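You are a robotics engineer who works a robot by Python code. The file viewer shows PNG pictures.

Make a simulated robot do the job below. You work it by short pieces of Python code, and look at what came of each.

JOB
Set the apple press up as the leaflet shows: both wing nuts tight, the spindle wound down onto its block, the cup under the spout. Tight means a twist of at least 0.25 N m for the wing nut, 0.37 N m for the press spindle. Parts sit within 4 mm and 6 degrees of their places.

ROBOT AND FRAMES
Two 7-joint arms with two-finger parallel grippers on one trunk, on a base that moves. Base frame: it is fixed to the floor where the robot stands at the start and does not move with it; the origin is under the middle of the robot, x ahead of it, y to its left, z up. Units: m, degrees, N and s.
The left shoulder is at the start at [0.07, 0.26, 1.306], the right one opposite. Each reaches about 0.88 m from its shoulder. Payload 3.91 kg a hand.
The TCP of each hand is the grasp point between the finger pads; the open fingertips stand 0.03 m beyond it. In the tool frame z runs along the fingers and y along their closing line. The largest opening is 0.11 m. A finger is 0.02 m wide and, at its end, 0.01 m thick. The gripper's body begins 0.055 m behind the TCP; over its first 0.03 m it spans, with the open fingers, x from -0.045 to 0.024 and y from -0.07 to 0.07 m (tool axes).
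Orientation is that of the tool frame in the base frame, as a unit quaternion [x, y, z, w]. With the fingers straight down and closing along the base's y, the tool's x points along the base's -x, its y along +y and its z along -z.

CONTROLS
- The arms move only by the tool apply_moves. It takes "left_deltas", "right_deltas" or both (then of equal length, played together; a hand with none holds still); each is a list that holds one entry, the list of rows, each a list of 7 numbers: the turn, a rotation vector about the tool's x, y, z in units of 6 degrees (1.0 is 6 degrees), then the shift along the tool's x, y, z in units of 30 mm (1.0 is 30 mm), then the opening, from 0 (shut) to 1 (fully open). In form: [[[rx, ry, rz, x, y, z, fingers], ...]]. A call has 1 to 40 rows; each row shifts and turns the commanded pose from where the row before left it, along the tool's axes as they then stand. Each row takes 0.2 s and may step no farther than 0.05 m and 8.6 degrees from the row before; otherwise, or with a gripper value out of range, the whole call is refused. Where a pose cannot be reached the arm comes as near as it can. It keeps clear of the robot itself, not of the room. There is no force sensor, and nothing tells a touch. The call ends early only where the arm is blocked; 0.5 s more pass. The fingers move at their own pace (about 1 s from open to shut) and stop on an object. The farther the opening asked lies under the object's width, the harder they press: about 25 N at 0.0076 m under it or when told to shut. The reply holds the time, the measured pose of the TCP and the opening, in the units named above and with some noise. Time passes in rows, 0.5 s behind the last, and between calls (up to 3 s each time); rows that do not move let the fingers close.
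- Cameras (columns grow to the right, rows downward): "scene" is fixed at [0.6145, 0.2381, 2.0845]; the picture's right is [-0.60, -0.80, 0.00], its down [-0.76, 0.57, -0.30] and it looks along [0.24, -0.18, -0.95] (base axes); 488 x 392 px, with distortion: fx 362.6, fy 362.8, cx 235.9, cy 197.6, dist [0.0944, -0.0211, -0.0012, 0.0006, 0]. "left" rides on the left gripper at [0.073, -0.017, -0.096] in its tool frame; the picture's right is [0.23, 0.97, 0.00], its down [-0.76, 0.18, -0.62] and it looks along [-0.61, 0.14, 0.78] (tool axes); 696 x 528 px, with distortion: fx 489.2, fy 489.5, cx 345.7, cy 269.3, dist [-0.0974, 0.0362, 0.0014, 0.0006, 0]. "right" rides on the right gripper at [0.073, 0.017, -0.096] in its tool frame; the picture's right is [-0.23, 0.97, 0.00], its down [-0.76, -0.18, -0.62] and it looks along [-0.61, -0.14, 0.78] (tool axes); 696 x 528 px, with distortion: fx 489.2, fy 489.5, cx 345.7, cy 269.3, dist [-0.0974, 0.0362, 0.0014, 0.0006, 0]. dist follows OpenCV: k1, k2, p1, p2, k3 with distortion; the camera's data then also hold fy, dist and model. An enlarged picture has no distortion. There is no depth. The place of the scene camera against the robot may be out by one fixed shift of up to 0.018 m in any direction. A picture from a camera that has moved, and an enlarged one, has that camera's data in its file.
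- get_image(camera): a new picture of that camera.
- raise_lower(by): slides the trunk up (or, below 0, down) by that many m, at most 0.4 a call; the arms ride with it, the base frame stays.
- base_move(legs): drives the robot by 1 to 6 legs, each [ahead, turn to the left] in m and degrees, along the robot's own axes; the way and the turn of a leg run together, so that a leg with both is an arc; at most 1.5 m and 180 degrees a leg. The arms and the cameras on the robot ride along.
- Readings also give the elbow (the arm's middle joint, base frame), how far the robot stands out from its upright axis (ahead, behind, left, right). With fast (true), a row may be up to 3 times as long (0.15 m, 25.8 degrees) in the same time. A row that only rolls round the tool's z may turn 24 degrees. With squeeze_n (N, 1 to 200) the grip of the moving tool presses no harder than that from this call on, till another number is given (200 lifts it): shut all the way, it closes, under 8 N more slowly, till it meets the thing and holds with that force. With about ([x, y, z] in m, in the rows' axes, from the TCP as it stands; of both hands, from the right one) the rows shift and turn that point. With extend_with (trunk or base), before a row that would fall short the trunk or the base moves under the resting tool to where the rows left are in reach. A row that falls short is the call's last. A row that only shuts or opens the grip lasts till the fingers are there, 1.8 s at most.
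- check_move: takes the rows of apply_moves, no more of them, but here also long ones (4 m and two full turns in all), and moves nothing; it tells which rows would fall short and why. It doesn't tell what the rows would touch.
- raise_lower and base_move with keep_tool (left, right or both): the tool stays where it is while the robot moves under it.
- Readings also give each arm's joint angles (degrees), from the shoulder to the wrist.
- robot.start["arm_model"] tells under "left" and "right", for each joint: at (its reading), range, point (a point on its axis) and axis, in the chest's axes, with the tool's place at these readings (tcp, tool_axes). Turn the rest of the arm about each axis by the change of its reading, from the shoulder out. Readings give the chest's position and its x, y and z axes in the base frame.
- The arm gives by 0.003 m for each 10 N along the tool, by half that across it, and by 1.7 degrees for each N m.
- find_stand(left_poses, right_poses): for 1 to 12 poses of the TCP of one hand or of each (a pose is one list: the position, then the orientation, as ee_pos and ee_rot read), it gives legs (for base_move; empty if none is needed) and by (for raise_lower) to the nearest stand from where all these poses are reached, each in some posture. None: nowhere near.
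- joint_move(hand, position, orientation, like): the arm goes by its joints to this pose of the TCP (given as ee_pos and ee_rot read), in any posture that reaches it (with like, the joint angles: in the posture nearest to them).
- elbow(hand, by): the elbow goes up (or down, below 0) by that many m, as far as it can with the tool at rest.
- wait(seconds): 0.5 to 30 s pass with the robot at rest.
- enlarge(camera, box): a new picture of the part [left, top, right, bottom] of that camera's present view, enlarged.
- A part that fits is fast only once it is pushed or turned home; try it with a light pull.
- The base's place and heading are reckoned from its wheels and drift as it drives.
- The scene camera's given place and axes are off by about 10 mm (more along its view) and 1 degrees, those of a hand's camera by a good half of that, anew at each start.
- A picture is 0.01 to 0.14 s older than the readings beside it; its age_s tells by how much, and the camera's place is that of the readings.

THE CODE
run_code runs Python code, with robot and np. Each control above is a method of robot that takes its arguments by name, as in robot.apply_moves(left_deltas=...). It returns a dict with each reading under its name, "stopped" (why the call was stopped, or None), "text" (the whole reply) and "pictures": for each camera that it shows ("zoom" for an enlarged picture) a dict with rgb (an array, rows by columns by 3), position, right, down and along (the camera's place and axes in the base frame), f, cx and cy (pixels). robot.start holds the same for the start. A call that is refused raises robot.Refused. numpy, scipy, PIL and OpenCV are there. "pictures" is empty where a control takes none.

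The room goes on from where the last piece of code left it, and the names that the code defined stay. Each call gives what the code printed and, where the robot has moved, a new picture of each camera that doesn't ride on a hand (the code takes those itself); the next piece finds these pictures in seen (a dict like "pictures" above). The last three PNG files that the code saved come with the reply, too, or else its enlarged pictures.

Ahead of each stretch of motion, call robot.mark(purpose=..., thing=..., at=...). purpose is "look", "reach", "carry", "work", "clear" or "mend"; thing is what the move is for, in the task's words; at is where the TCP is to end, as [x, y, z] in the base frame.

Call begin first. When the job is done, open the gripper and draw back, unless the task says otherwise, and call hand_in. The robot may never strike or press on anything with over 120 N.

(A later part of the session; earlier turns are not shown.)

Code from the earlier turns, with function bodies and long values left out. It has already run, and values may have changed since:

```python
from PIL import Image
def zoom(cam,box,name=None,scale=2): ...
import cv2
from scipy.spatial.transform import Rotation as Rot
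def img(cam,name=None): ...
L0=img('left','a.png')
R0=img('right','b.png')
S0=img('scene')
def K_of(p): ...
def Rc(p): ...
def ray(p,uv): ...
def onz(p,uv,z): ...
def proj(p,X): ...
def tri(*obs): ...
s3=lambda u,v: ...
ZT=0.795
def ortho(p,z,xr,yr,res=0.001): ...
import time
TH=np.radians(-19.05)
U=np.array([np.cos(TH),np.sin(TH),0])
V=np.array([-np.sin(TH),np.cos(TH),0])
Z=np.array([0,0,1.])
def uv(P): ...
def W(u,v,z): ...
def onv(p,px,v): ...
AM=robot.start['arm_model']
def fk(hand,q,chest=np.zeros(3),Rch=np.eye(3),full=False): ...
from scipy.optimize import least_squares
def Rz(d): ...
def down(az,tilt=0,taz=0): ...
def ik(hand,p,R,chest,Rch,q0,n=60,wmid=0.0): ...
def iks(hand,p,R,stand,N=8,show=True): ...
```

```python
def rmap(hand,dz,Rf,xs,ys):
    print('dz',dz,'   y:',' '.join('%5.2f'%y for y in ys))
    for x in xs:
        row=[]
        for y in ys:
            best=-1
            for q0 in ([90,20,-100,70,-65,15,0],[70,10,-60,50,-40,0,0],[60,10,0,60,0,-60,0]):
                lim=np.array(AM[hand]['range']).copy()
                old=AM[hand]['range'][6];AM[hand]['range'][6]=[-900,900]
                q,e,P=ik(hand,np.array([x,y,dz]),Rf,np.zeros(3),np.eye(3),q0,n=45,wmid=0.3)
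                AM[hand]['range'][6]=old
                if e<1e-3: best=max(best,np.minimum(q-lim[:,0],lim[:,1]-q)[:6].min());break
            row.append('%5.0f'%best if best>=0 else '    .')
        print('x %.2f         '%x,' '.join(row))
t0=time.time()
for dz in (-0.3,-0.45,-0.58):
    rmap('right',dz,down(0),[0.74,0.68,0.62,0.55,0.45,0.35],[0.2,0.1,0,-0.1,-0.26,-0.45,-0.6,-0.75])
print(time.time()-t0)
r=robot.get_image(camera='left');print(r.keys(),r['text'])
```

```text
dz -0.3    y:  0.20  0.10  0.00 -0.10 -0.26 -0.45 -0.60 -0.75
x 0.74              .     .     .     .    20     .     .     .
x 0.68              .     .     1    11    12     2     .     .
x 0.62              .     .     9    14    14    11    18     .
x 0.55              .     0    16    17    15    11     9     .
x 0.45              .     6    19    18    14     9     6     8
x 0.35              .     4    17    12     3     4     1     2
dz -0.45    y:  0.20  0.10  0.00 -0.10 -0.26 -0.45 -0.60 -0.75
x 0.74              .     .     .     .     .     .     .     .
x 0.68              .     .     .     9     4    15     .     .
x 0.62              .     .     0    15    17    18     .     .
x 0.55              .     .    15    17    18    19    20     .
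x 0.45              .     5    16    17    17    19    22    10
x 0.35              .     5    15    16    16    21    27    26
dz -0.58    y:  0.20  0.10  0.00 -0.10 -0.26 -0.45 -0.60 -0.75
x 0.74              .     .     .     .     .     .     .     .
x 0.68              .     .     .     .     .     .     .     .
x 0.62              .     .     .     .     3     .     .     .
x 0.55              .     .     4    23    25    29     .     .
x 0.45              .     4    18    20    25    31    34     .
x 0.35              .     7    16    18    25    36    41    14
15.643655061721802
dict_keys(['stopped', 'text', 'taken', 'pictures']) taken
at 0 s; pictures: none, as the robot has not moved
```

```python
pb=zoom('scene',[310,75,430,175])
h2=lambda u,v:((u+.5)/2-.5,(v+.5)/2-.5)
ZB=0.858
for n,q in dict(FL=(245,650),FR=(786,482),BR=(635,181),BL=(113,334),pegFL=(383,549),pegFR=(613,479),pegBR=(510,269),postL=(234,473),postR=(660,341)).items(): print(n,uv(onz(pb,h2(*q),ZB)))
for f,t,s in [((234,473),(374,220),(343,275)),((660,341),(875,72),(831,130))]:
    b=uv(onz(pb,h2(*f),ZB)); print(onv(pb,h2(*t),b[1]),onv(pb,h2(*s),b[1]))
for st in [(0.50,-0.15,-15,1.30),(0.50,-0.15,-15,1.22)]:
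    print(st)
    for gaz in (0,-20):
        a=np.radians(109+gaz);b=np.radians(gaz)
        iks('left',(0.974+0.08*np.cos(a),0.103+0.08*np.sin(a),0.835),down(199+gaz),st); iks('left',(0.98+.08*np.cos(b),-0.233+.08*np.sin(b),0.90),down(90+gaz),st)
    iks('left',(1.28,0.105,0.83),down(180,20,0),st)
```

```text
FL [ 0.9009 -0.0914  0.858 ]
FR [ 0.9017 -0.3676  0.858 ]
BR [ 1.0723 -0.3694  0.858 ]
BL [ 1.0728 -0.0951  0.858 ]
pegFL [ 0.9284 -0.1728  0.858 ]
pegFR [ 0.9283 -0.2906  0.858 ]
pegBR [ 1.0464 -0.291   0.858 ]
postL [ 0.9864 -0.1217  0.858 ]
postR [ 0.9883 -0.3432  0.858 ]
[ 0.9876 -0.1217  1.0749] [ 0.9876 -0.1217  1.0331]
[ 0.9877 -0.3432  1.0755] [ 0.9869 -0.3432  1.0356]
(0.5, -0.15, -15, 1.3)
left (np.float64(0.9479545476434275), np.float64(0.17864148604794533), 0.835) margin 10 [ 44.  67. -74. 112. -70. -25. 162.] elbow [0.85 0.38 1.18] j5 [0.97 0.2  1.1 ] 5
left (np.float64(1.06), np.float64(-0.233), 0.9) margin 17 [  85.    3. -113.   70.  -67.    3.   84.] elbow [ 1.   -0.03  1.26] j5 [ 1.06 -0.23  1.17] 7
left (np.float64(0.9753961925149827), np.float64(0.18298781561251132), 0.835) margin 24 [  65.   66. -101.  107.  -60.  -19.  141.] elbow [0.88 0.36 1.22] j5 [1.  0.2 1.1] 7
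left (np.float64(1.0551754096628727), np.float64(-0.2603616114660535), 0.9) margin 17 [  85.   -2. -114.   65.  -67.    5.   64.] elbow [ 0.99 -0.05  1.26] j5 [ 1.05 -0.26  1.17] 8
left (1.28, 0.105, 0.83) margin 36 [ 68.  31. -93.  38. -48.  -8. 110.] elbow [0.98 0.17 1.17] j5 [1.19 0.11 1.08] 7
(0.5, -0.15, -15, 1.22)
left (np.float64(0.9479545476434275), np.float64(0.17864148604794533), 0.835) margin 0 [ 50.  71. -67. 122. -84. -18. 172.] elbow [0.85 0.39 1.13] j5 [0.97 0.19 1.1 ] 2
left (np.float64(1.06), np.float64(-0.233), 0.9) margin 17 [  96.    4. -115.   78.  -67.   11.   90.] elbow [ 1.   -0.02  1.25] j5 [ 1.05 -0.23  1.17] 6
left (np.float64(0.9753961925149827), np.float64(0.18298781561251132), 0.835) margin 15 [  82.   70. -107.  117.  -69.  -14.  149.] elbow [0.87 0.38 1.19] j5 [0.99 0.19 1.1 ] 6
left (np.float64(1.0551754096628727), np.float64(-0.2603616114660535), 0.9) margin 17 [  96.   -1. -115.   74.  -67.   13.   71.] elbow [ 0.99 -0.05  1.25] j5 [ 1.04 -0.26  1.17] 7
left (1.28, 0.105, 0.83) margin 27 [ 77.  38. -93.  53. -57. -11. 118.] elbow [0.99 0.2  1.15] j5 [1.2  0.12 1.08] 7
at 0 s; pictures: 020_zoom.png
```

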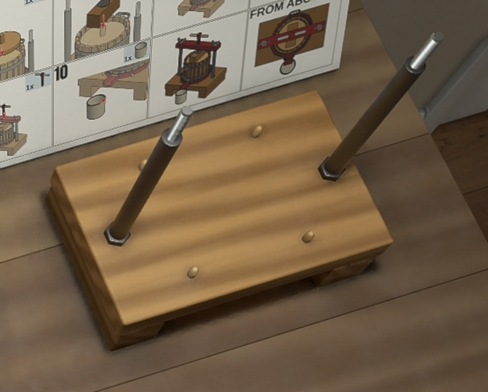

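```python
from scipy.spatial.transform import Slerp
RB=np.array([U,V,Z]).T   # bench -> world
ST={}
def upd(r):
    for k,v in r.items():
        if k not in('pictures','text'): ST[k]=v
    return r
upd(robot.start)
def pose(h):
    return RB.T@np.array(ST[h+'_ee_pos']), RB.T@Rot.from_quat(ST[h+'_ee_rot']).as_matrix()
def stand():
    x,y,hd=ST['robot x, y, heading'];p=uv([x,y,0]);return (p[0],p[1],hd-np.degrees(TH),ST['chest position'][2])
def azof(R): return np.degrees(np.arctan2(R[1,0],R[0,0]))
def show():
    for h in('left','right'):
        p,R=pose(h);print(h,p,'az %.2f'%azof(R),'z',R[:,2],'open',ST[h+'_opening'],ST[h+'_joint angles'],'elbow',uv(ST[h+'_elbow']).round(2))
    print('stand',np.round(stand(),4),'t',ST['time'],'stopped',ST['stopped'])
GR={'left':1.0,'right':1.0}
def traj(p0,R0,g0,wps,step=0.04,ast=7.5,sm=3):
    """wps: (p,R,g[,step]) ; returns poses, eased and with rounded corners"""
    ks=[(np.array(p0,float),R0,g0)];T=[0.]
    for w in wps:
        p=ks[-1][0] if w[0] is None else np.array(w[0],float);R=ks[-1][1] if w[1] is None else w[1];g=ks[-1][2] if w[2] is None else w[2]
        s=w[3] if len(w)>3 else step
        d=max(np.linalg.norm(p-ks[-1][0])/s,np.degrees(Rot.from_matrix(ks[-1][1].T@R).magnitude())/ast,1e-3)
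        ks.append((p,R,g));T.append(T[-1]+d)
    n=int(np.ceil(T[-1]-1e-6));T=np.array(T);ts=np.linspace(0,T[-1],n+1)
    P=np.array([np.interp(ts,T,[k[0][i] for k in ks]) for i in range(3)]).T;G=np.interp(ts,T,[k[2] for k in ks])
    Rs=Slerp(T,Rot.from_matrix([k[1] for k in ks]))(ts)
    out=[]
    for i in range(1,n+sm):
        idx=np.clip(np.arange(i-sm+1,i+1),0,n)
        out.append((P[idx].mean(0),Rs[idx].mean().as_matrix(),float(G[idx].mean())))
    return out
def rows_of(p0,R0,tr):
    rows=[];p,R=p0,R0
    for q,S,g in tr:
        rows.append([float(x) for x in np.r_[np.degrees(Rot.from_matrix(R.T@S).as_rotvec())/6,R.T@(q-p)/0.03,np.clip(g,0,1)]]);p,R=q,S
    return rows
CMD={}
def cur(h): return CMD[h] if h in CMD else pose(h)
def plan(h,wps,**k):
    p,R=cur(h);tr=traj(p,R,GR[h],wps,**k);return rows_of(p,R,tr),tr
def check(h,wps,**k):
    rows,tr=plan(h,wps,**k);r=robot.check_move(**{h+'_deltas':[rows[:40]]});print(len(rows),'rows:',r['text'])
def run(rowsd,**kw):
    n=max(len(v) for v in rowsd.values())
    for h in rowsd: rowsd[h]=rowsd[h]+[[0,0,0,0,0,0,rowsd[h][-1][6]]]*(n-len(rowsd[h]))
    for i in range(0,n,40):
        r=upd(robot.apply_moves(**{h+'_deltas':[v[i:i+40]] for h,v in rowsd.items()},**kw))
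        if r['stopped']: print('STOPPED',r['stopped']);CMD.clear();break
    for h in rowsd: GR[h]=rowsd[h][-1][6]
    return r
def go(h,wps,kw={},**k):
    rows,tr=plan(h,wps,**k);r=run({h:rows},**kw)
    if not r['stopped']:
        CMD[h]=tr[-1][:2];p,R=pose(h);print('err mm',((p-tr[-1][0])*1e3).round(1),'deg',np.degrees(Rot.from_matrix(R@tr[-1][1].T).as_rotvec()).round(2),'open',ST[h+'_opening'])
    return r
def mark(p,t,at): robot.mark(purpose=p,thing=t,at=[float(x) for x in RB@np.array(at,float)])
def drive(legs,**k):
    r=upd(robot.base_move(legs=[[float(a),float(b)] for a,b in legs],**k));CMD.clear();show();return r
def tochest(st,p): return Rz(st[2]).T@(np.array(p)-[st[0],st[1],0])
def fromchest(st,p): return Rz(st[2])@np.array(p)+[st[0],st[1],0]
show()
S1=(0.48,-0.15,-17.4,1.306)
s=stand()
pt=fromchest(s,tochest(S1,(0.93,0.13,1.10)));Rt=Rz(s[2]-S1[2])@down(179)
print(pt)
check('left',[(pt,Rt,0.5)])
```

```text
left [0.4599 0.4348 1.1255] az -160.84 z [ 0.  0. -1.] open 0.1099 [108.5, 29.5, -106.5, 87.1, -83.6, 16.3, 146.2] elbow [0.24 0.53 1.4 ]
right [ 0.4545 -0.0519  1.1892] az -161.18 z [ 0.0019  0.0006 -1.    ] open 0.1099 [124.8, 31.1, -104.7, 128.7, -74.2, 25.4, -172.5] elbow [ 0.47 -0.29  1.49]
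stand [ 0.0031 -0.001  19.15    1.3067] t 0.0 stopped None
[0.1979 0.4919 1.1   ]
9 rows: left hand would fall short: row 7, 8 (row 7: joint 5, 7 at its end (1 is at the shoulder); short by 0.01 m and 1.0 degrees; another posture of the arm reaches the last pose; with extend_with the robot looks for a place from which the rows are in reach)
at 0 s; pictures: scene
```

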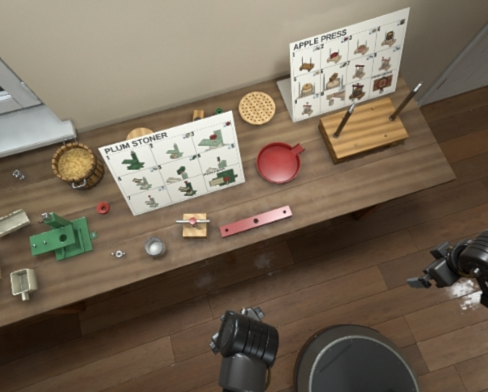

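```python
for P,az in [((0.99,0.15,1.08),175),((1.0,0.16,1.06),179),((0.98,0.14,1.10),165)]:
    pt=fromchest(s,tochest(S1,P));Rt=Rz(s[2]-S1[2])@down(az)
    print(pt,tochest(S1,P));check('left',[(pt,Rt,0.5)])
```

```text
[0.2342 0.5437 1.08  ] [0.397  0.4388 1.08  ]
9 rows: every row is in reach
[0.2362 0.5577 1.06  ] [0.4035 0.4513 1.06  ]
9 rows: every row is in reach
[0.2321 0.5297 1.1   ] [0.3904 0.4263 1.1   ]
9 rows: every row is in reach
at 0 s; pictures: scene
```

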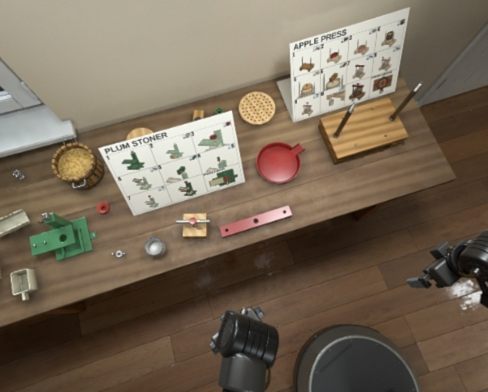

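```python
P=(0.99,0.15,1.08)
pt=fromchest(s,tochest(S1,P));Rt=Rz(s[2]-S1[2])@down(175)
mark('reach','tray',P)
go('left',[(pt,Rt,1.0)])
drive([[0,-36.5],[0.50,0]])
def snap(cam,name=None,n=4):
    """picture with the pose averaged over a few readings"""
    ps=[img(cam) for _ in range(n)];p=dict(ps[-1])
    for k in('position','right','down','along'): p[k]=np.mean([q[k] for q in ps],0)
    p['rgb']=np.mean([q['rgb'] for q in ps],0).round().astype('uint8');p['sd']=np.std([q['position'] for q in ps],0);p['cam']=cam
    if name: Image.fromarray(p['rgb']).save(name)
    return p
L1=snap('left','a.png');R1=snap('right','b.png');print(L1['sd'])
```

```text
err mm [ 0.3 -0.1  1.8] deg [ 0.05 -0.1  -0.1 ] open 0.1099
left [0.9762 0.154  1.0819] az 175.15 z [ 0.0022 -0.0017 -1.    ] open 0.1099 [123.9, 65.9, -126.5, 123.8, -78.5, 8.2, 157.0] elbow [0.86 0.35 1.39]
right [ 0.7998 -0.4562  1.1909] az 162.58 z [ 0.002  0.    -1.   ] open 0.1099 [124.8, 31.1, -104.6, 128.7, -74.3, 25.4, -172.5] elbow [ 0.68 -0.66  1.49]
stand [  0.4666  -0.147  -17.15     1.3046] t 7.3 stopped None
[0. 0. 0.]
at 7 s; pictures: scene, a.png, b.png
```

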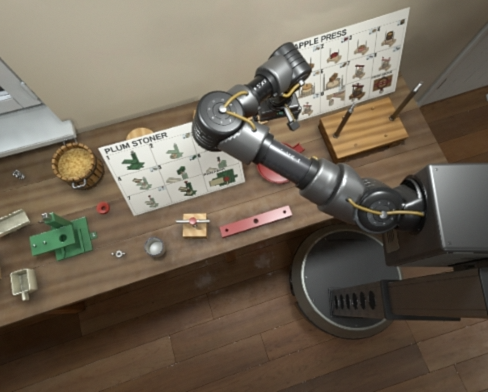

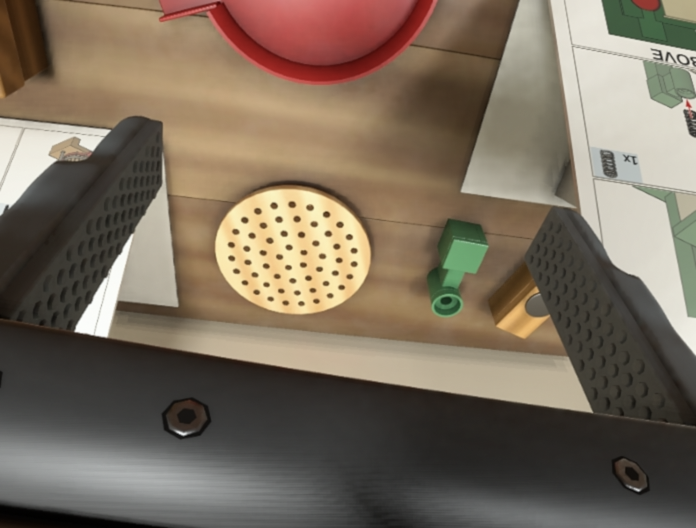

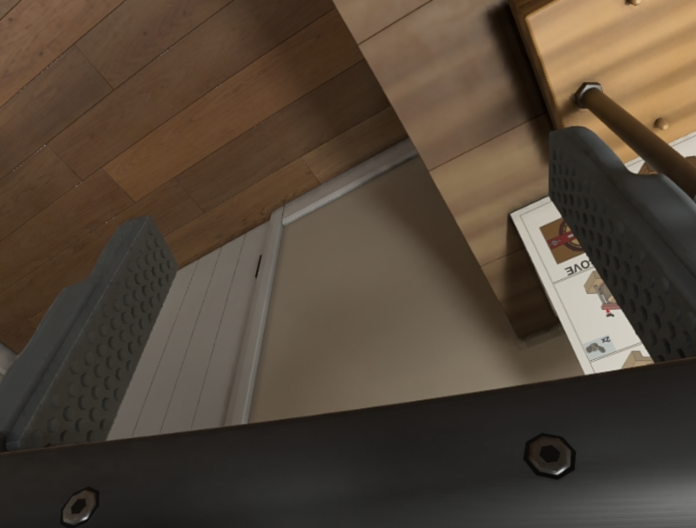

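```python
zd=zoom('left',[203,170,383,320],'a.png',1.5)
zt=zoom('left',[150,0,450,130],'b.png',1.5)
print(zd['rgb'].shape,zt['rgb'].shape)
# rectified leaflet picture 'from above'
zl=zoom('scene',[345,55,405,103],'c.png',2.5)
```

```text
(524, 696, 3) (524, 696, 3)
at 7 s; pictures: a.png, b.png, c.png
```

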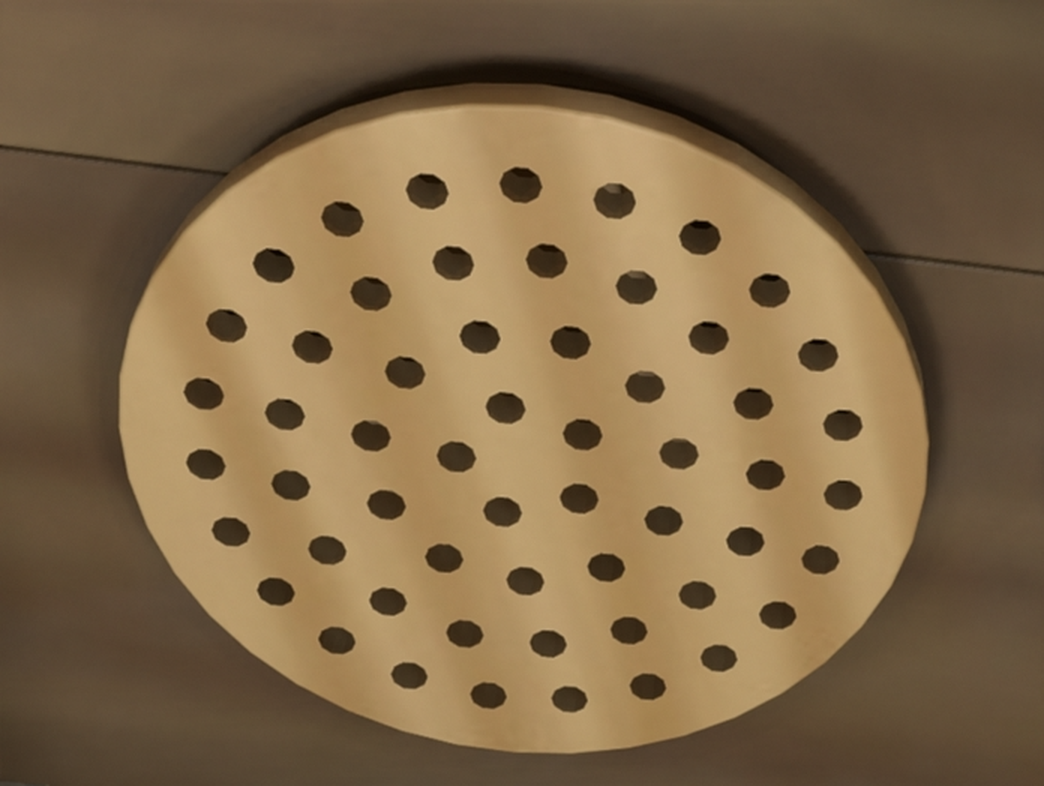

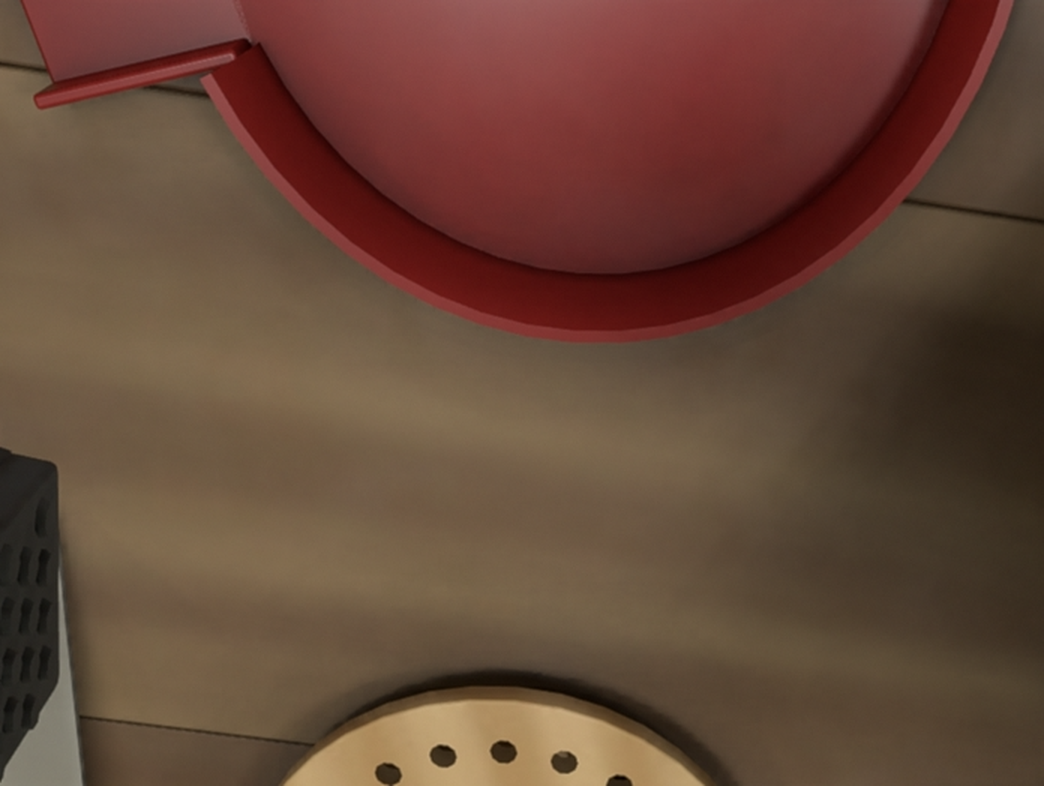

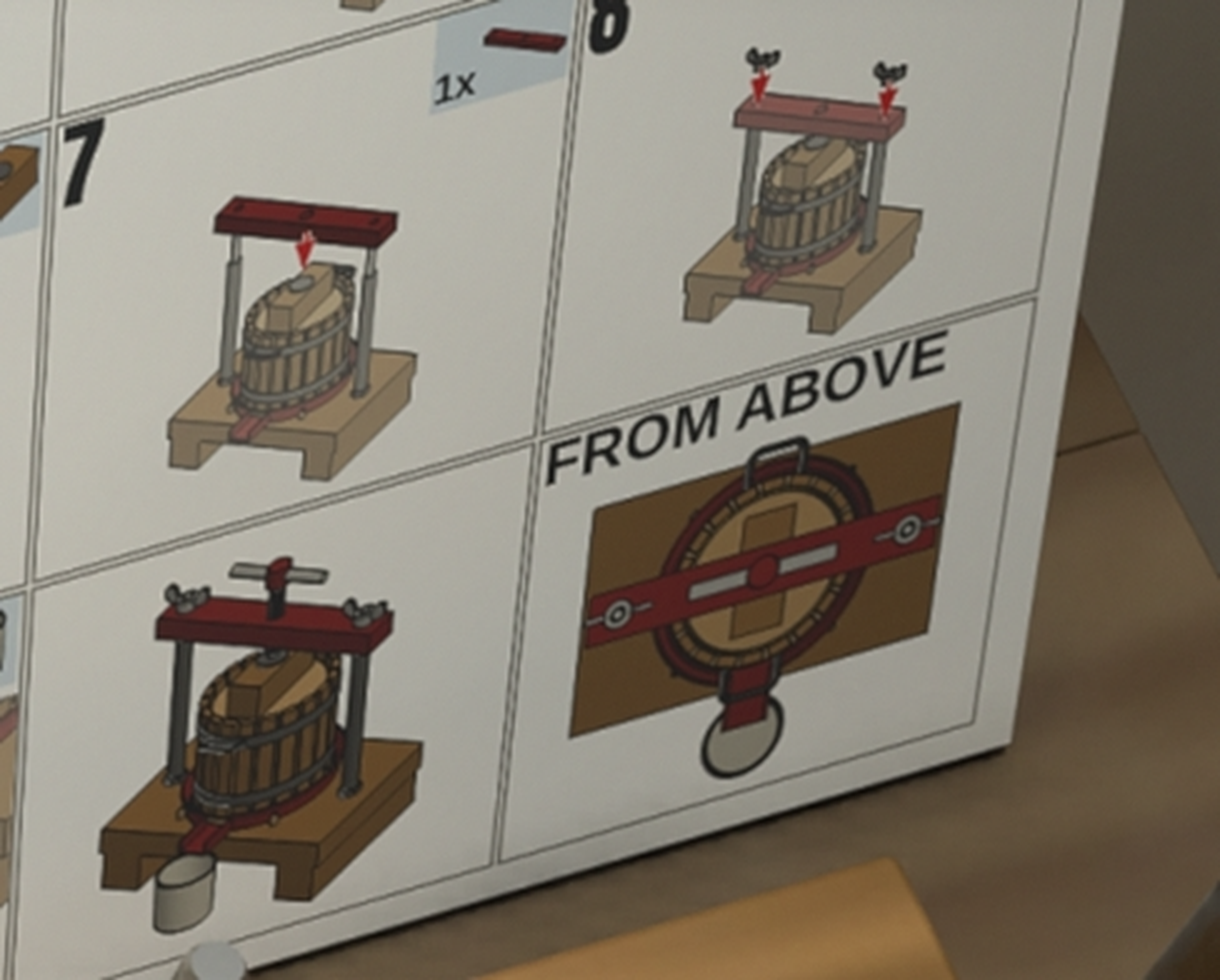

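```python
sd=zoom('scene',[225,80,295,136]); st_=zoom('scene',[245,130,325,194])
k15=lambda u,v:((u+.5)/1.5-.5,(v+.5)/1.5-.5)
for a,b in [((473,561),(614,200)),((437,518),(636,287)),((402,460),(645,386)),((362,427),(679,453)),((526,549),(520,185))]:
    X,e=tri((sd,h2(*a)),(zd,k15(*b)));print(uv(X),e)
def fitcirc(P):
    P=np.array(P)[:,:2];A=np.c_[2*P,np.ones(len(P))];s=np.linalg.lstsq(A,(P**2).sum(1),rcond=None)[0];r=np.sqrt(s[2]+s[0]**2+s[1]**2)
    return s[:2],r,np.std(np.linalg.norm(P-s[:2],axis=1))
for z in (0.78,0.79,0.80,0.81,0.82):
    a=fitcirc([uv(onz(zd,k15(*q),z)) for q in [(120,420),(520,104),(928,445),(555,753),(250,663),(820,665),(760,177),(250,178)]])
    b=fitcirc([uv(onz(sd,h2(*q),z)) for q in [(193,385),(440,165),(697,380),(440,610),(270,230),(620,225),(620,545)]])
    print(z,a,b,'seam',uv(onz(zd,k15(0,147),z))[0],uv(onz(zd,k15(1040,272),z))[0],uv(onz(sd,h2(140,638),z))[0],uv(onz(zt,k15(1040,218),z))[0],uv(onz(st_,h2(0,382),z))[0])
print('edge thickness', uv(onz(zd,k15(520,104),0.8)),uv(onz(zd,k15(520,84),0.8)),uv(onz(zd,k15(520,62),0.8)),uv(zd['position']))
for z in (0.79,0.80,0.81):
    print(z,'rim out',fitcirc([uv(onz(st_,h2(*q),z)) for q in [(140,390),(400,146),(680,410),(420,648),(215,215),(600,583),(220,565)]]),'floor',fitcirc([uv(onz(st_,h2(*q),z)) for q in [(168,400),(395,197),(640,420),(410,630),(240,250),(585,560),(240,565)]]))
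    print(z,'rim out L',fitcirc([uv(onz(zt,k15(*q),z)) for q in [(203,78),(300,223),(450,316),(610,343),(800,288),(930,172),(1012,10)]]),'floor',fitcirc([uv(onz(zt,k15(*q),z)) for q in [(262,45),(350,172),(470,249),(610,274),(760,232),(870,135),(947,5)]]))
```

```text
[1.1137 0.1383 0.8655] [0.018, 0.018]
[1.1355 0.142  0.8542] [0.0182, 0.0182]
[1.1618 0.1442 0.8428] [0.0185, 0.0185]
[1.1775 0.151  0.839 ] [0.0185, 0.0185]
[1.1143 0.1237 0.8631] [0.018, 0.018]
0.78 (array([1.2086, 0.1328]), np.float64(0.07960721746276385), np.float64(0.0007500637601106027)) (array([1.2346, 0.0979]), np.float64(0.07349108957786667), np.float64(0.0007437900940228903)) seam 1.1514779671583495 1.1500552306095444 1.183084945940507 0.987393329240643 1.0260588331317957
0.79 (array([1.2009, 0.1331]), np.float64(0.07760603049788696), np.float64(0.0007312084619680977)) (array([1.229 , 0.1005]), np.float64(0.07292772361713545), np.float64(0.0007380883685033006)) seam 1.145202609212519 1.1438156377856041 1.1778725825950853 0.9852427736557404 1.02205019621649
0.8 (array([1.1932, 0.1333]), np.float64(0.07560484353301411), np.float64(0.0007123531638255156)) (array([1.2234, 0.103 ]), np.float64(0.0723643576564077), np.float64(0.0007323866429837877)) seam 1.1389272512666884 1.1375760449616645 1.1726602192496633 0.9830922180708376 1.018041559301185
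0.81 (array([1.1855, 0.1336]), np.float64(0.0736036565681354), np.float64(0.0006934978656829541)) (array([1.2178, 0.1055]), np.float64(0.07180099169564956), np.float64(0.0007266849174642646)) seam 1.1326518933208578 1.1313364521377243 1.1674478559042412 0.9809416624859348 1.0140329223858795
0.82 (array([1.1778, 0.1339]), np.float64(0.07160246960327221), np.float64(0.0006746425675404115)) (array([1.2122, 0.108 ]), np.float64(0.07123762573493553), np.float64(0.0007209831919446929)) seam 1.1263765353750275 1.1250968593137844 1.1622354925588194 0.9787911069010321 1.010024285470574
edge thickness [1.1176 0.1266 0.8   ] [1.1138 0.1264 0.8   ] [1.1097 0.126  0.8   ] [0.9018 0.1438 1.1778]
0.79 rim out (array([0.979 , 0.0984]), np.float64(0.08524425367368214), np.float64(0.00042678749689601395)) floor (array([0.9738, 0.1026]), np.float64(0.07403214802067287), np.float64(0.0003265838598457852))
0.79 rim out L (array([0.9382, 0.1281]), np.float64(0.08993411960918113), np.float64(0.0006556473477389216)) floor (array([0.9361, 0.1285]), np.float64(0.07621488269811615), np.float64(0.00045253419085531114))
0.8 rim out (array([0.9754, 0.1009]), np.float64(0.08458574263718635), np.float64(0.0004234905676036179)) floor (array([0.9702, 0.1051]), np.float64(0.07346025039207908), np.float64(0.00032406100268207))
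0.8 rim out L (array([0.9373, 0.1285]), np.float64(0.08761503452384685), np.float64(0.0006387405053525881)) floor (array([0.9352, 0.1289]), np.float64(0.07424956854911685), np.float64(0.00044086492342738427))
0.81 rim out (array([0.9717, 0.1035]), np.float64(0.08392723160069336), np.float64(0.00042019363831127837)) floor (array([0.9666, 0.1076]), np.float64(0.07288835276349824), np.float64(0.00032153814551838956))
0.81 rim out L (array([0.9363, 0.1289]), np.float64(0.08529594943851936), np.float64(0.0006218336629663575)) floor (array([0.9343, 0.1292]), np.float64(0.07228425440010908), np.float64(0.0004291956559994651))
at 7 s; pictures: 041_zoom.png, 042_zoom.png
```

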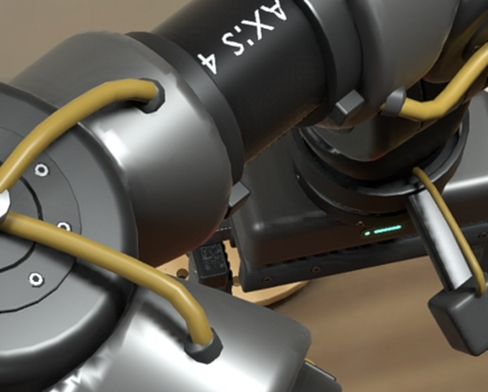

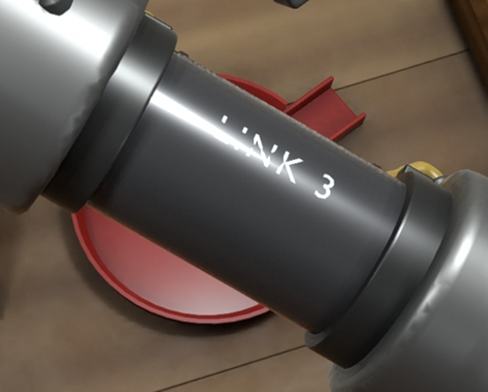

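```python
a=uv(onz(st_,h2(665,155),0.815));b=uv(onz(st_,h2(730,230),0.815));c=np.array([0.9690,0.1052]);m=(a+b)/2
print(a,b,np.linalg.norm(a-b),np.degrees(np.arctan2(*(m[:2]-c)[::-1])),np.linalg.norm(m[:2]-c))
print('postR from right cam',uv(onz(R1,(588,93),0.865)),uv(onz(R1,(661,123),0.865)))
mark('reach','tray',(0.966,0.039,0.832))
wp=[((0.945,0.06,1.03),down(109),1.0)]
check('left',wp)
go('left',wp);show()
L2=snap('left','a.png')
```

```text
[1.0208 0.0011 0.815 ] [ 0.9904 -0.0089  0.815 ] 0.032016386349154005 -71.44712462013355 0.1150687109245645
postR from right cam [ 0.9635 -0.3045  0.865 ] [ 1.0252 -0.2508  0.865 ]
11 rows: every row is in reach
err mm [ 1.6 -1.  -1. ] deg [ 0.1   0.21 -0.11] open 0.1099
left [0.9466 0.059  1.029 ] az 108.89 z [-0.0036  0.0018 -1.    ] open 0.1099 [112.2, 51.0, -125.5, 130.8, -67.8, -0.7, 111.6] elbow [0.93 0.27 1.39]
right [ 0.8015 -0.4564  1.1899] az 162.58 z [ 0.002  0.    -1.   ] open 0.1099 [124.9, 31.1, -104.6, 128.6, -74.3, 25.5, -172.5] elbow [ 0.68 -0.66  1.49]
stand [  0.4666  -0.1471 -17.25     1.3055] t 9.8 stopped None
at 10 s; pictures: scene, a.png
```

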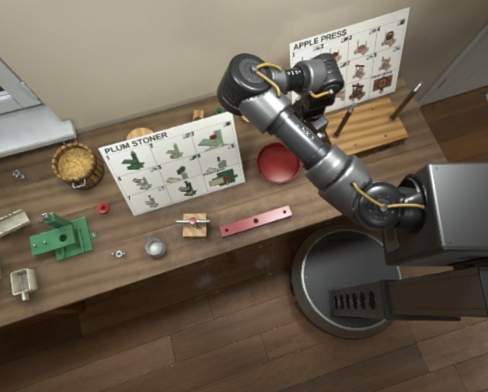

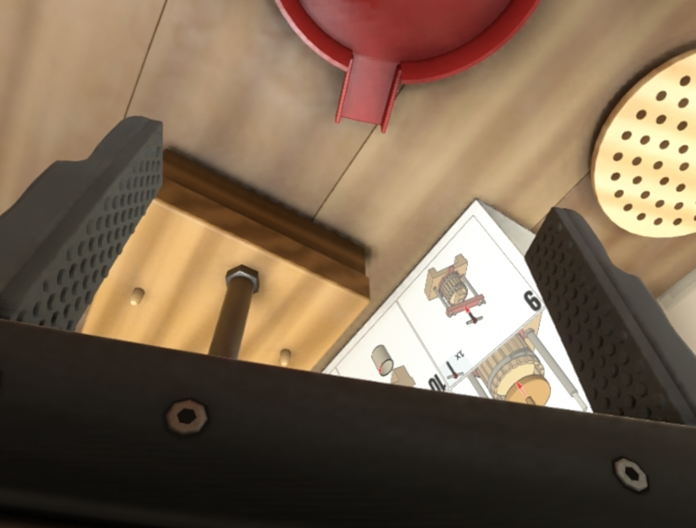

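```python
def mount(p,h):
    t=np.array(ST[h+'_ee_pos']);R=Rot.from_quat(ST[h+'_ee_rot']).as_matrix()
    return R.T@(p['position']-t),(R.T@Rc(p))
print(mount(L2,'left'))
t=np.array(robot.start['left_ee_pos']);R=Rot.from_quat(robot.start['left_ee_rot']).as_matrix();print(R.T@(L0['position']-t),R.T@Rc(L0))
z2a=zoom('left',[270,0,470,150],'a.png',1.5)
z2b=zoom('left',[110,170,380,375],'b.png',1.5)
z2c=zoom('left',[470,40,696,245],'c.png',1.5)
print(ST['left_ee_pos'],ST['left_ee_rot'])
```

```text
(array([ 0.0737, -0.0174, -0.0961]), array([[ 0.2271, -0.762 , -0.6064],
       [ 0.9739,  0.1759,  0.1437],
       [-0.0028, -0.6232,  0.7821]]))
[ 0.071  -0.0165 -0.0956] [[ 0.225  -0.7616 -0.6077]
 [ 0.9743  0.1771  0.1389]
 [ 0.0019 -0.6233  0.782 ]]
[0.914, -0.2532, 1.029] [0.708, 0.706, 0.0, -0.002]
at 10 s; pictures: a.png, b.png, c.png
```

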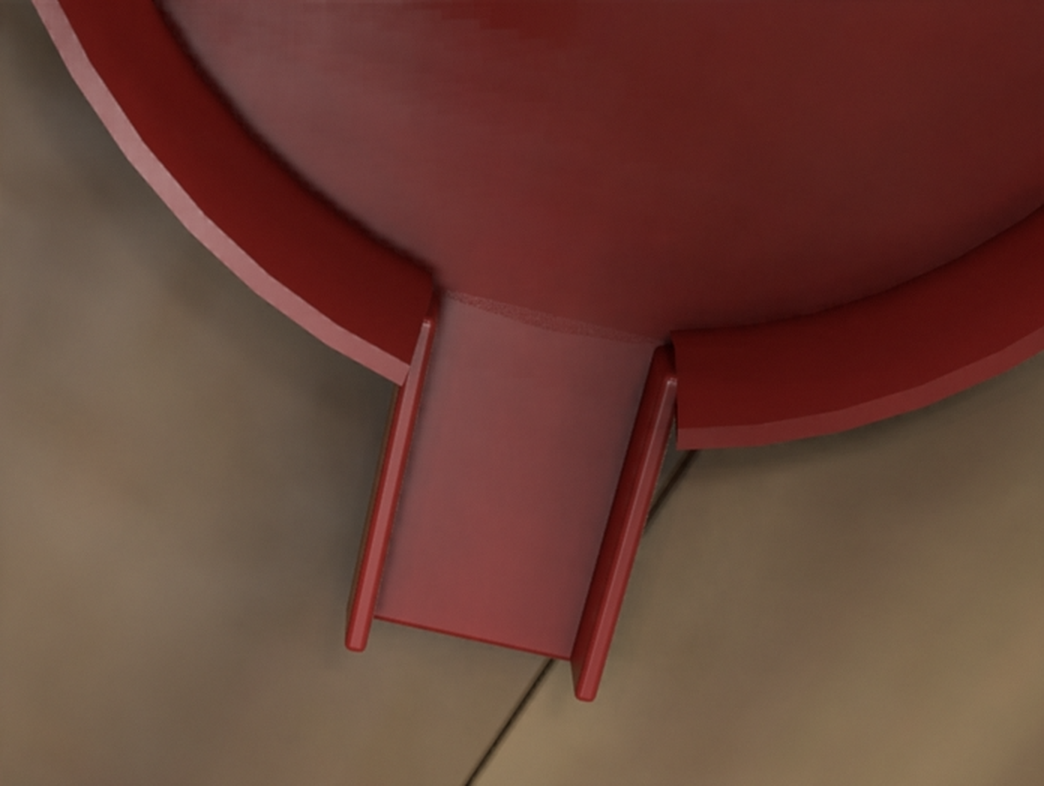

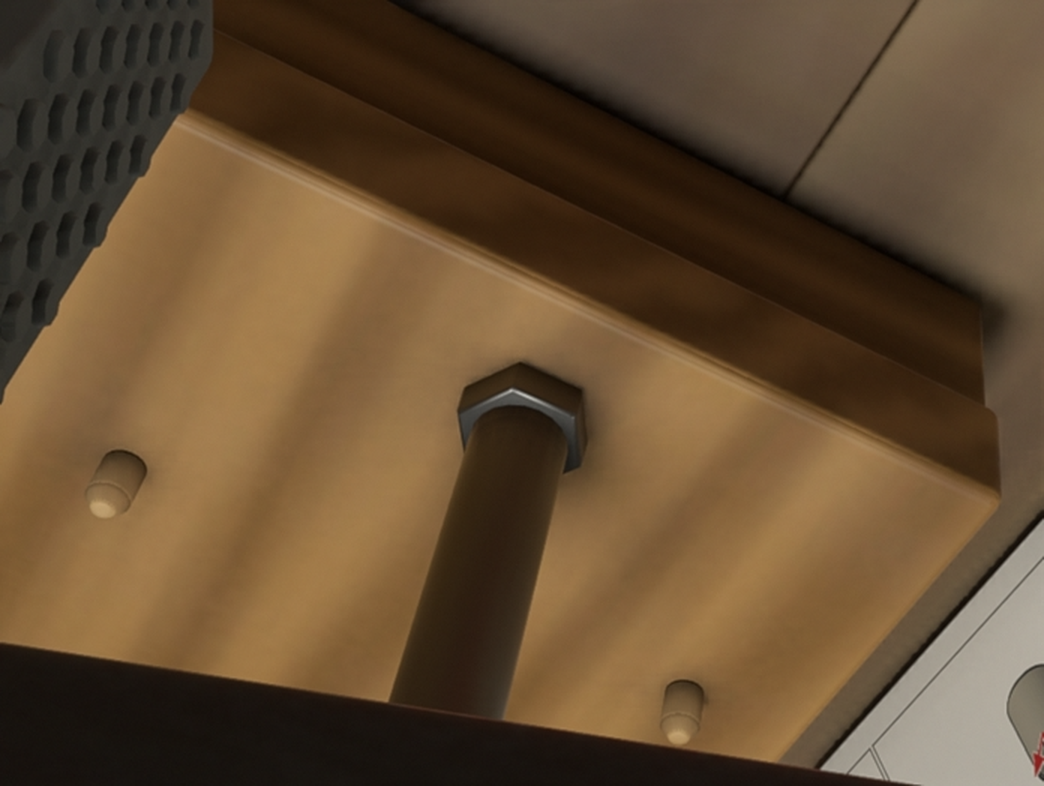

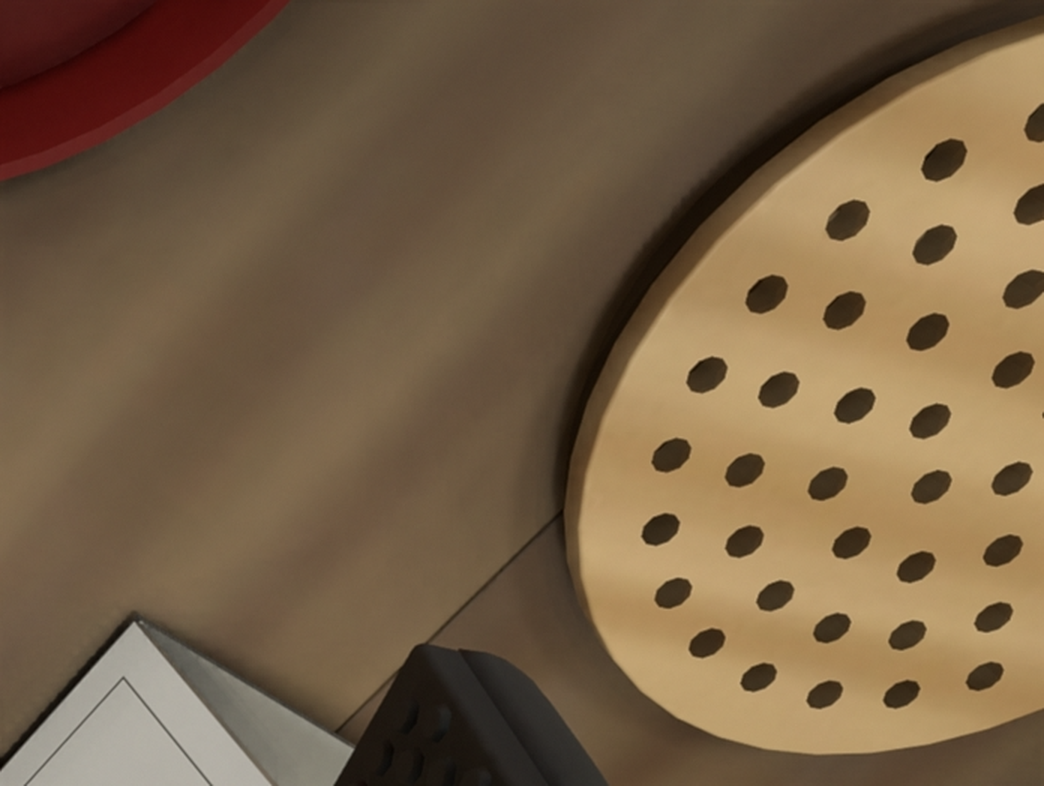

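```python
for p in (L0,L1,L2,zd,zt,z2a,z2b,z2c): p['cam']='left'
for p in (R0,R1): p['cam']='right'
def holes(p,amin=150,amax=2500,th=0.55):
    g=p['rgb'].astype(float).mean(2);bg=cv2.morphologyEx(g.astype('f4'),cv2.MORPH_CLOSE,cv2.getStructuringElement(cv2.MORPH_ELLIPSE,(51,51)))
    m=((g<th*bg)&(bg>80)).astype('uint8');n,lab,s,c=cv2.connectedComponentsWithStats(m)
    out=[]
    for i in range(1,n):
        x,y,w,h,a=s[i]
        if amin<a<amax and x>0 and y>0 and x+w<g.shape[1] and y+h<g.shape[0] and a>0.55*w*h and 0.4<w/h<2.5: out.append(c[i])
    return np.array(out)
H1=holes(zd,th=0.68);H2=holes(z2c,th=0.68);print(len(H1),len(H2))
def match(pa,Ha,pb,Hb,z,tol=0.004):
    A=np.array([onz(pa,q,z)[:2] for q in Ha]);B=np.array([onz(pb,q,z)[:2] for q in Hb])
    best=None
    for a in A:
        for b in B[:6]:
            d=a-b
            if np.linalg.norm(d)>0.025: continue
            D=np.linalg.norm(A[:,None]-(B+d)[None],axis=2);sc=np.minimum(D.min(0),tol).sum()
            if best is None or sc<best[0]: best=(sc,d,D)
    D=best[2];print('shift',RB.T@np.r_[best[1],0],'score',best[0]/len(B))
    return [(int(D[:,j].argmin()),j) for j in range(len(B)) if D[:,j].min()<tol]
M=match(zd,H1,z2c,H2,0.82)
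X=np.array([uv(tri((zd,H1[i]),(z2c,H2[j]))[0]) for i,j in M]);print(len(M),X.mean(0),X[:,2].std(),np.mean([tri((zd,H1[i]),(z2c,H2[j]))[1][0] for i,j in M]))
print('spout tip',uv(tri((zt,k15(40,101)),(z2a,k15(586,697)))[0]),tri((zt,k15(40,101)),(z2a,k15(586,697)))[1])
print('rim end',uv(tri((zt,k15(202,78)),(z2a,k15(680,448)))[0]))
print('floor end',uv(tri((zt,k15(262,43)),(z2a,k15(676,333)))[0]))
for z in (0.79,0.80,0.81): print(z,'seams',uv(onz(z2c,k15(560,515),z))[0],uv(onz(zd,k15(0,147),z))[0],uv(onz(z2a,k15(470,783),z))[0],uv(onz(zt,k15(0,64),z))[0])
```

```text
56 31
shift [-0.0101 -0.0026  0.    ] score 0.0006005053094413083
31 [1.1198 0.1173 0.8838] 0.0031771259977612094 0.0009096774193548386
spout tip [0.9505 0.0765 0.9732] [0.0006, 0.0006]
rim end [0.9492 0.0905 0.9593]
floor end [0.9482 0.0939 0.9425]
0.79 seams 1.1564335758749478 1.145202609212519 0.9969830100744002 0.9877821130474788
0.8 seams 1.148985418089492 1.1389272512666884 0.9942888942030932 0.9855660768181268
0.81 seams 1.1415372603040366 1.1326518933208578 0.9915947783317863 0.9833500405887748
at 10 s; pictures: none, as the robot has not moved
```

```python
def toolpose_world(h): return np.array(ST[h+'_ee_pos']),Rot.from_quat(ST[h+'_ee_rot']).as_matrix()
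def orth(M):
    u,s,vt=np.linalg.svd(M);return u@vt
# nominal mounts
def nominal(h):
    sg=1 if h=='left' else -1
    t=np.array([0.073,-0.017*sg,-0.096]);al=np.array([-0.607,0.1413*sg,0.782]);al/=np.linalg.norm(al)
    ri=np.cross([0,0,1.],al)*-1;ri/=np.linalg.norm(ri)
    if ri[1]<0: ri=-ri
    return t,np.array([ri,np.cross(al,ri),al]).T
print(nominal('left'))
def toolcam(p,h):
    t,R=nominal(h);q=dict(p);q.update(position=t,right=R[:,0],down=R[:,1],along=R[:,2]);return q
fa=zoom('left',[90,100,220,230]);fb=zoom('left',[490,190,620,320])
for f,sg,n in((fa,-1,'a.png'),(fb,1,'b.png')):
    im=cv2.resize(np.clip(f['rgb']*1.6,0,255).astype('uint8'),None,fx=1.5,fy=1.5,interpolation=cv2.INTER_CUBIC)
    for P in [(0.01,sg*0.055,0.03),(-0.01,sg*0.055,0.03),(0.01,sg*0.065,0.03),(0.01,sg*0.055,0.01),(-0.01,sg*0.055,0.01)]:
        q=(proj(toolcam(f,'left'),P)[0]+.5)*1.5-.5;cv2.circle(im,(int(q[0]),int(q[1])),4,(255,0,0),1);print(P,q)
    Image.fromarray(im).save(n)
```

```text
(array([ 0.073, -0.017, -0.096]), array([[ 0.2267, -0.7617, -0.607 ],
       [ 0.974 ,  0.1773,  0.1413],
       [-0.    , -0.6232,  0.782 ]]))
(0.01, -0.055, 0.03) [551.7345 214.0257]
(-0.01, -0.055, 0.03) [555.751  580.9469]
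(0.01, -0.065, 0.03) [328.4861 166.8663]
(0.01, -0.055, 0.01) [403.0179 409.5704]
(-0.01, -0.055, 0.01) [421.641  802.7984]
(0.01, 0.055, 0.03) [356.698  133.5911]
(-0.01, 0.055, 0.03) [191.6578 434.9204]
(0.01, 0.065, 0.03) [534.732  171.1993]
(0.01, 0.055, 0.01) [486.6116 364.694 ]
(-0.01, 0.055, 0.01) [292.5824 679.3189]
at 10 s; pictures: a.png, b.png
```

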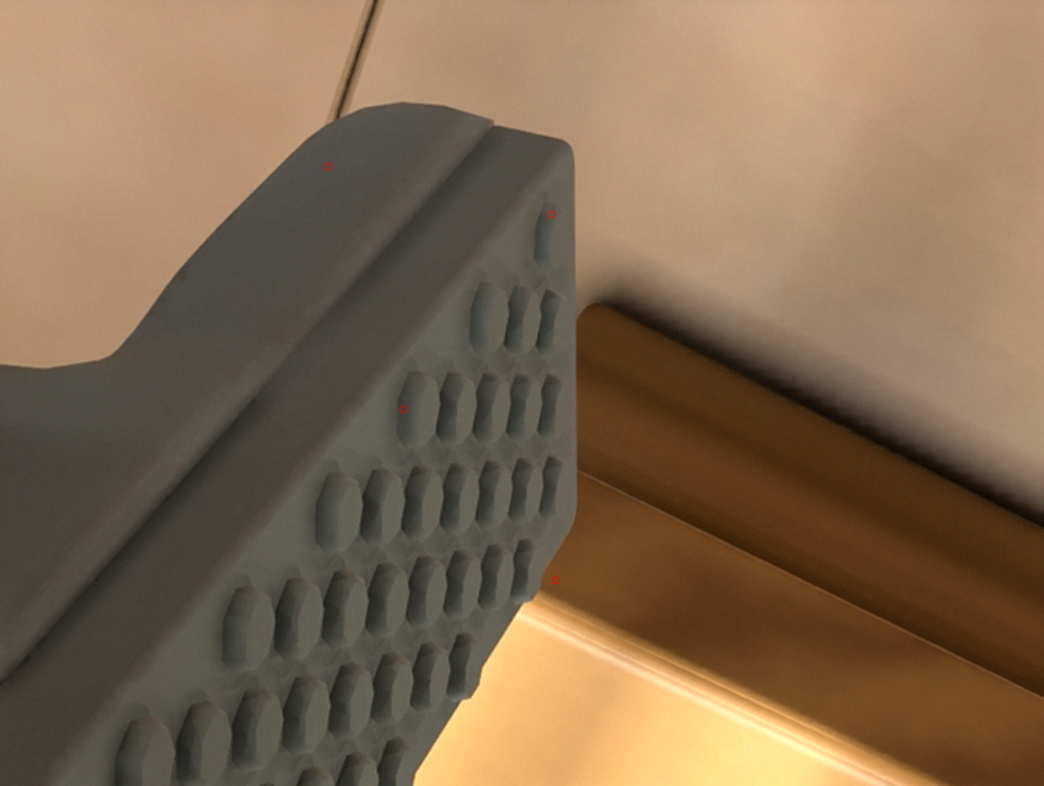

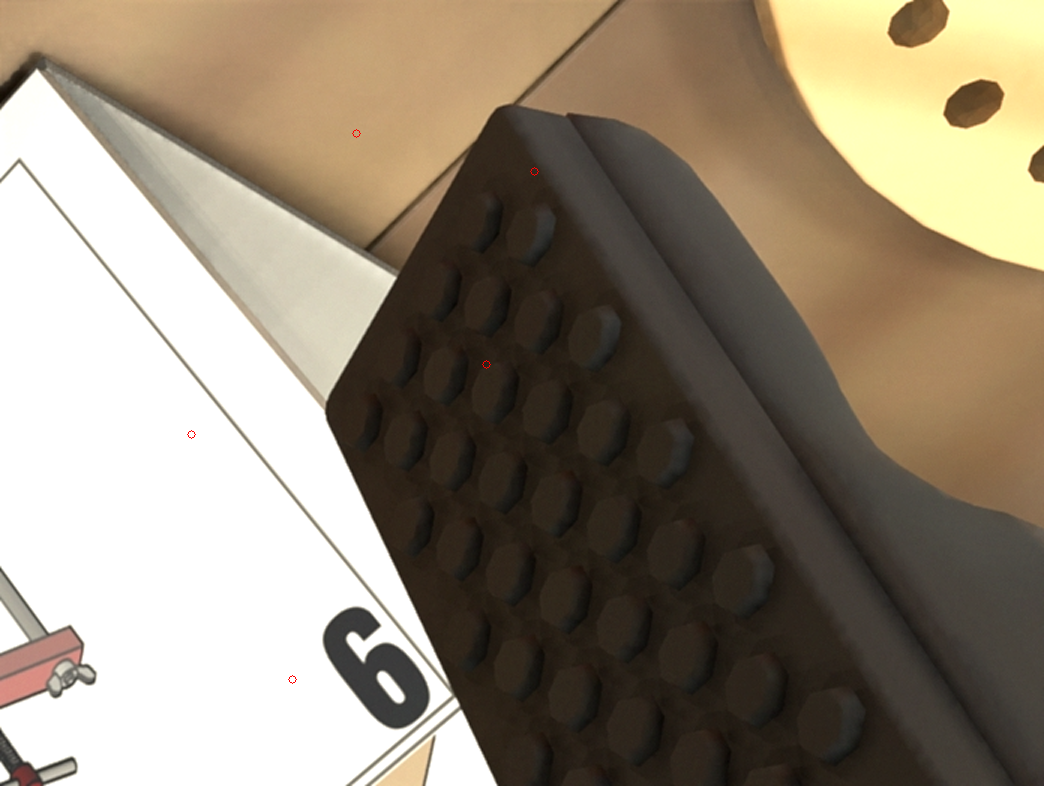

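```python
from scipy.sparse import lil_matrix
CAL={'left':np.zeros(6),'right':np.zeros(6),'scene':np.zeros(6)}
def cor(p,d=None):
    """corrected camera, in the bench frame"""
    if d is None: d=CAL[p.get('cam','scene')]
    R=Rc(p);q=dict(p);t=np.array(p['position'])+R@d[:3];R=R@Rot.from_rotvec(d[3:]).as_matrix()
    if not p.get('tool'): t=RB.T@t;R=RB.T@R
    q.update(position=t,right=R[:,0],down=R[:,1],along=R[:,2]);return q
def nrm(p,q):
    K,d=K_of(p);return cv2.undistortPointsIter(np.array([[q]],float),K,d,None,None,(3,50,1e-9))[0,0]
def tc(p,h): q=toolcam(p,h);q['tool']=True;q['cam']=h;return q
def blob(p,c,r,dark=True):
    g=cv2.GaussianBlur(p['rgb'].astype('f4').mean(2),(0,0),1.0);x,y=int(c[0]),int(c[1]);w=g[y-r:y+r+1,x-r:x+r+1]
    th=(np.percentile(w,5)+np.percentile(w,95))/2;m=(w<th) if dark else (w>th)
    n,lab,s,cc=cv2.connectedComponentsWithStats(m.astype('uint8'));i=1+np.argmin(np.linalg.norm(cc[1:]-r,axis=1)+1e3*(s[1:,4]<6))
    return cc[i]+[x-r,y-r]
sc1=blob(L1,(186,417),15);sc2=blob(L1,(630,475),14);print(sc1,sc2)
FING={'left':[(tc(fa,'left'),k15(575,143),(1,-1)),(tc(fa,'left'),k15(577,520),(-1,-1)),(tc(fb,'left'),k15(502,101),(1,1)),(tc(fb,'left'),k15(323,408),(-1,1))]}
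SCR={'left':[(tc(L1,'left'),sc1,-1),(tc(L1,'left'),sc2,1)]}
TR={'left':[],'right':[]}   # tracks: list of [(pic,px),...]
for i,j in M[::3]: TR['left'].append([(zd,H1[i]),(z2c,H2[j])])
TR['left']+= [[(zt,k15(40,101)),(z2a,k15(586,697))],[(zt,k15(202,78)),(z2a,k15(680,448))],[(zt,k15(262,43)),(z2a,k15(676,333))]]
def calib(h,extra=None,verbose=True):
    tr=[[(np.array(p['position']),Rc(p),nrm(p,q)) for p,q in t] for t in TR[h]]
    fg=[(np.array(p['position']),Rc(p),nrm(p,q),s) for p,q,s in FING[h]];sc=[(np.array(p['position']),Rc(p),nrm(p,q),s) for p,q,s in SCR.get(h,[])]
    def res(x):
        dt=x[:3];dR=Rot.from_rotvec(x[3:6]).as_matrix();out=[dt/0.004,x[3:6]/np.radians(0.6)]
        w,g,zt_=x[6:9];out.append([(w-0.0102)/0.0005,(g-0.0555)/0.0008,(zt_-0.03)/0.0007])
        for t,R,n,s in fg:
            c=(R@dR).T@(np.array([s[0]*w,s[1]*g,zt_])-t-R@dt);out.append((c[:2]/c[2]-n)*489/0.8)
        for t,R,n,s in sc:
            c=(R@dR).T@(np.array([x[9],s*x[10],x[11]])-t-R@dt);out.append((c[:2]/c[2]-n)*489/1.0)
        out.append([(x[9]-0.024)/0.01,(x[10]-0.03)/0.02,(x[11]+0.06)/0.03])
        for t in tr:
            A=np.zeros((3,3));b=np.zeros(3)
            for o,R,n in t:
                v=R@dR@np.array([n[0],n[1],1]);v/=np.linalg.norm(v);Mx=np.eye(3)-np.outer(v,v);A+=Mx;b+=Mx@(o+R@dt)
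            X=np.linalg.solve(A,b)
            for o,R,n in t:
                c=(R@dR).T@(X-o-R@dt);out.append((c[:2]/c[2]-n)*489/0.7)
        if extra: out.append(extra(x[:6]))
        return np.concatenate(out)
    s=least_squares(res,np.r_[CAL[h],0.0102,0.0555,0.03,0.024,0.03,-0.06],x_scale=0.001,loss='soft_l1',f_scale=2)
    C=np.linalg.inv(s.jac.T@s.jac);CAL[h]=s.x[:6]
    if verbose: print('dt mm',s.x[:3]*1e3,'dr deg',np.degrees(s.x[3:6]),'\nsd',np.sqrt(np.diag(C))[:3]*1e3,np.degrees(np.sqrt(np.diag(C))[3:6]),'rest',s.x[6:],'rms',np.sqrt(np.mean(s.fun**2)),'max',np.abs(s.fun).max(),'\nfing',s.fun[9:21].round(1))
    return s
s_=calib('left')
def T(*obs): return tri(*[(cor(p),q) for p,q in obs])
def OZ(p,q,z): return onz(cor(p),q,z)
for t in TR['left']: print(T(*t))
for z in (0.79,0.80,0.81): print(z,'seams',OZ(z2c,k15(560,515),z)[0],OZ(zd,k15(0,147),z)[0],OZ(z2a,k15(470,783),z)[0],OZ(zt,k15(0,64),z)[0])
```

```text
[186.3985 414.6855] [631.6933 473.4724]
dt mm [-3.1279  1.5385  6.1208] dr deg [ 0.0182 -0.3518 -0.2828] 
sd [0.558  0.8632 1.6715] [0.3142 0.1881 0.0922] rest [ 0.0097  0.0557  0.0299  0.0237  0.0253 -0.0639] rms 0.31764663960108297 max 1.530203018815738 
fing [ 0.1 -0.4  0.1 -0.1 -0.   0.2  0.   0.3 -0.1  0.4  0.1 -0.4]
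(array([1.1286, 0.1536, 0.8222]), [0.0001, 0.0001])
(array([1.123 , 0.124 , 0.8225]), [0.0001, 0.0001])
(array([1.1715, 0.1384, 0.822 ]), [0.0001, 0.0001])
(array([1.1537, 0.1194, 0.8222]), [0.0001, 0.0001])
(array([1.1477, 0.1009, 0.8223]), [0.0001, 0.0001])
(array([1.18  , 0.117 , 0.8217]), [0.0001, 0.0001])
(array([1.1776, 0.1021, 0.8219]), [0.0001, 0.0001])
(array([1.1578, 0.0772, 0.8224]), [0.0001, 0.0001])
(array([1.1908, 0.0885, 0.8217]), [0.0001, 0.0001])
(array([1.2265, 0.0977, 0.8213]), [0.0001, 0.0001])
(array([1.203 , 0.0781, 0.8217]), [0.0001, 0.0001])
(array([0.991 , 0.0238, 0.8232]), [0.0002, 0.0002])
(array([0.9805, 0.0572, 0.832 ]), [0.0002, 0.0002])
(array([0.9772, 0.0638, 0.8109]), [0.0003, 0.0003])
0.79 seams 1.150188444677958 1.1492037704527878 0.9936543892357618 0.992928169595853
0.8 seams 1.1428423288214677 1.142902889314137 0.9910295145687228 0.9906971850223123
0.81 seams 1.1354962129649773 1.1366020081754864 0.9884046399016838 0.9884662004487718
at 10 s; pictures: none, as the robot has not moved
```

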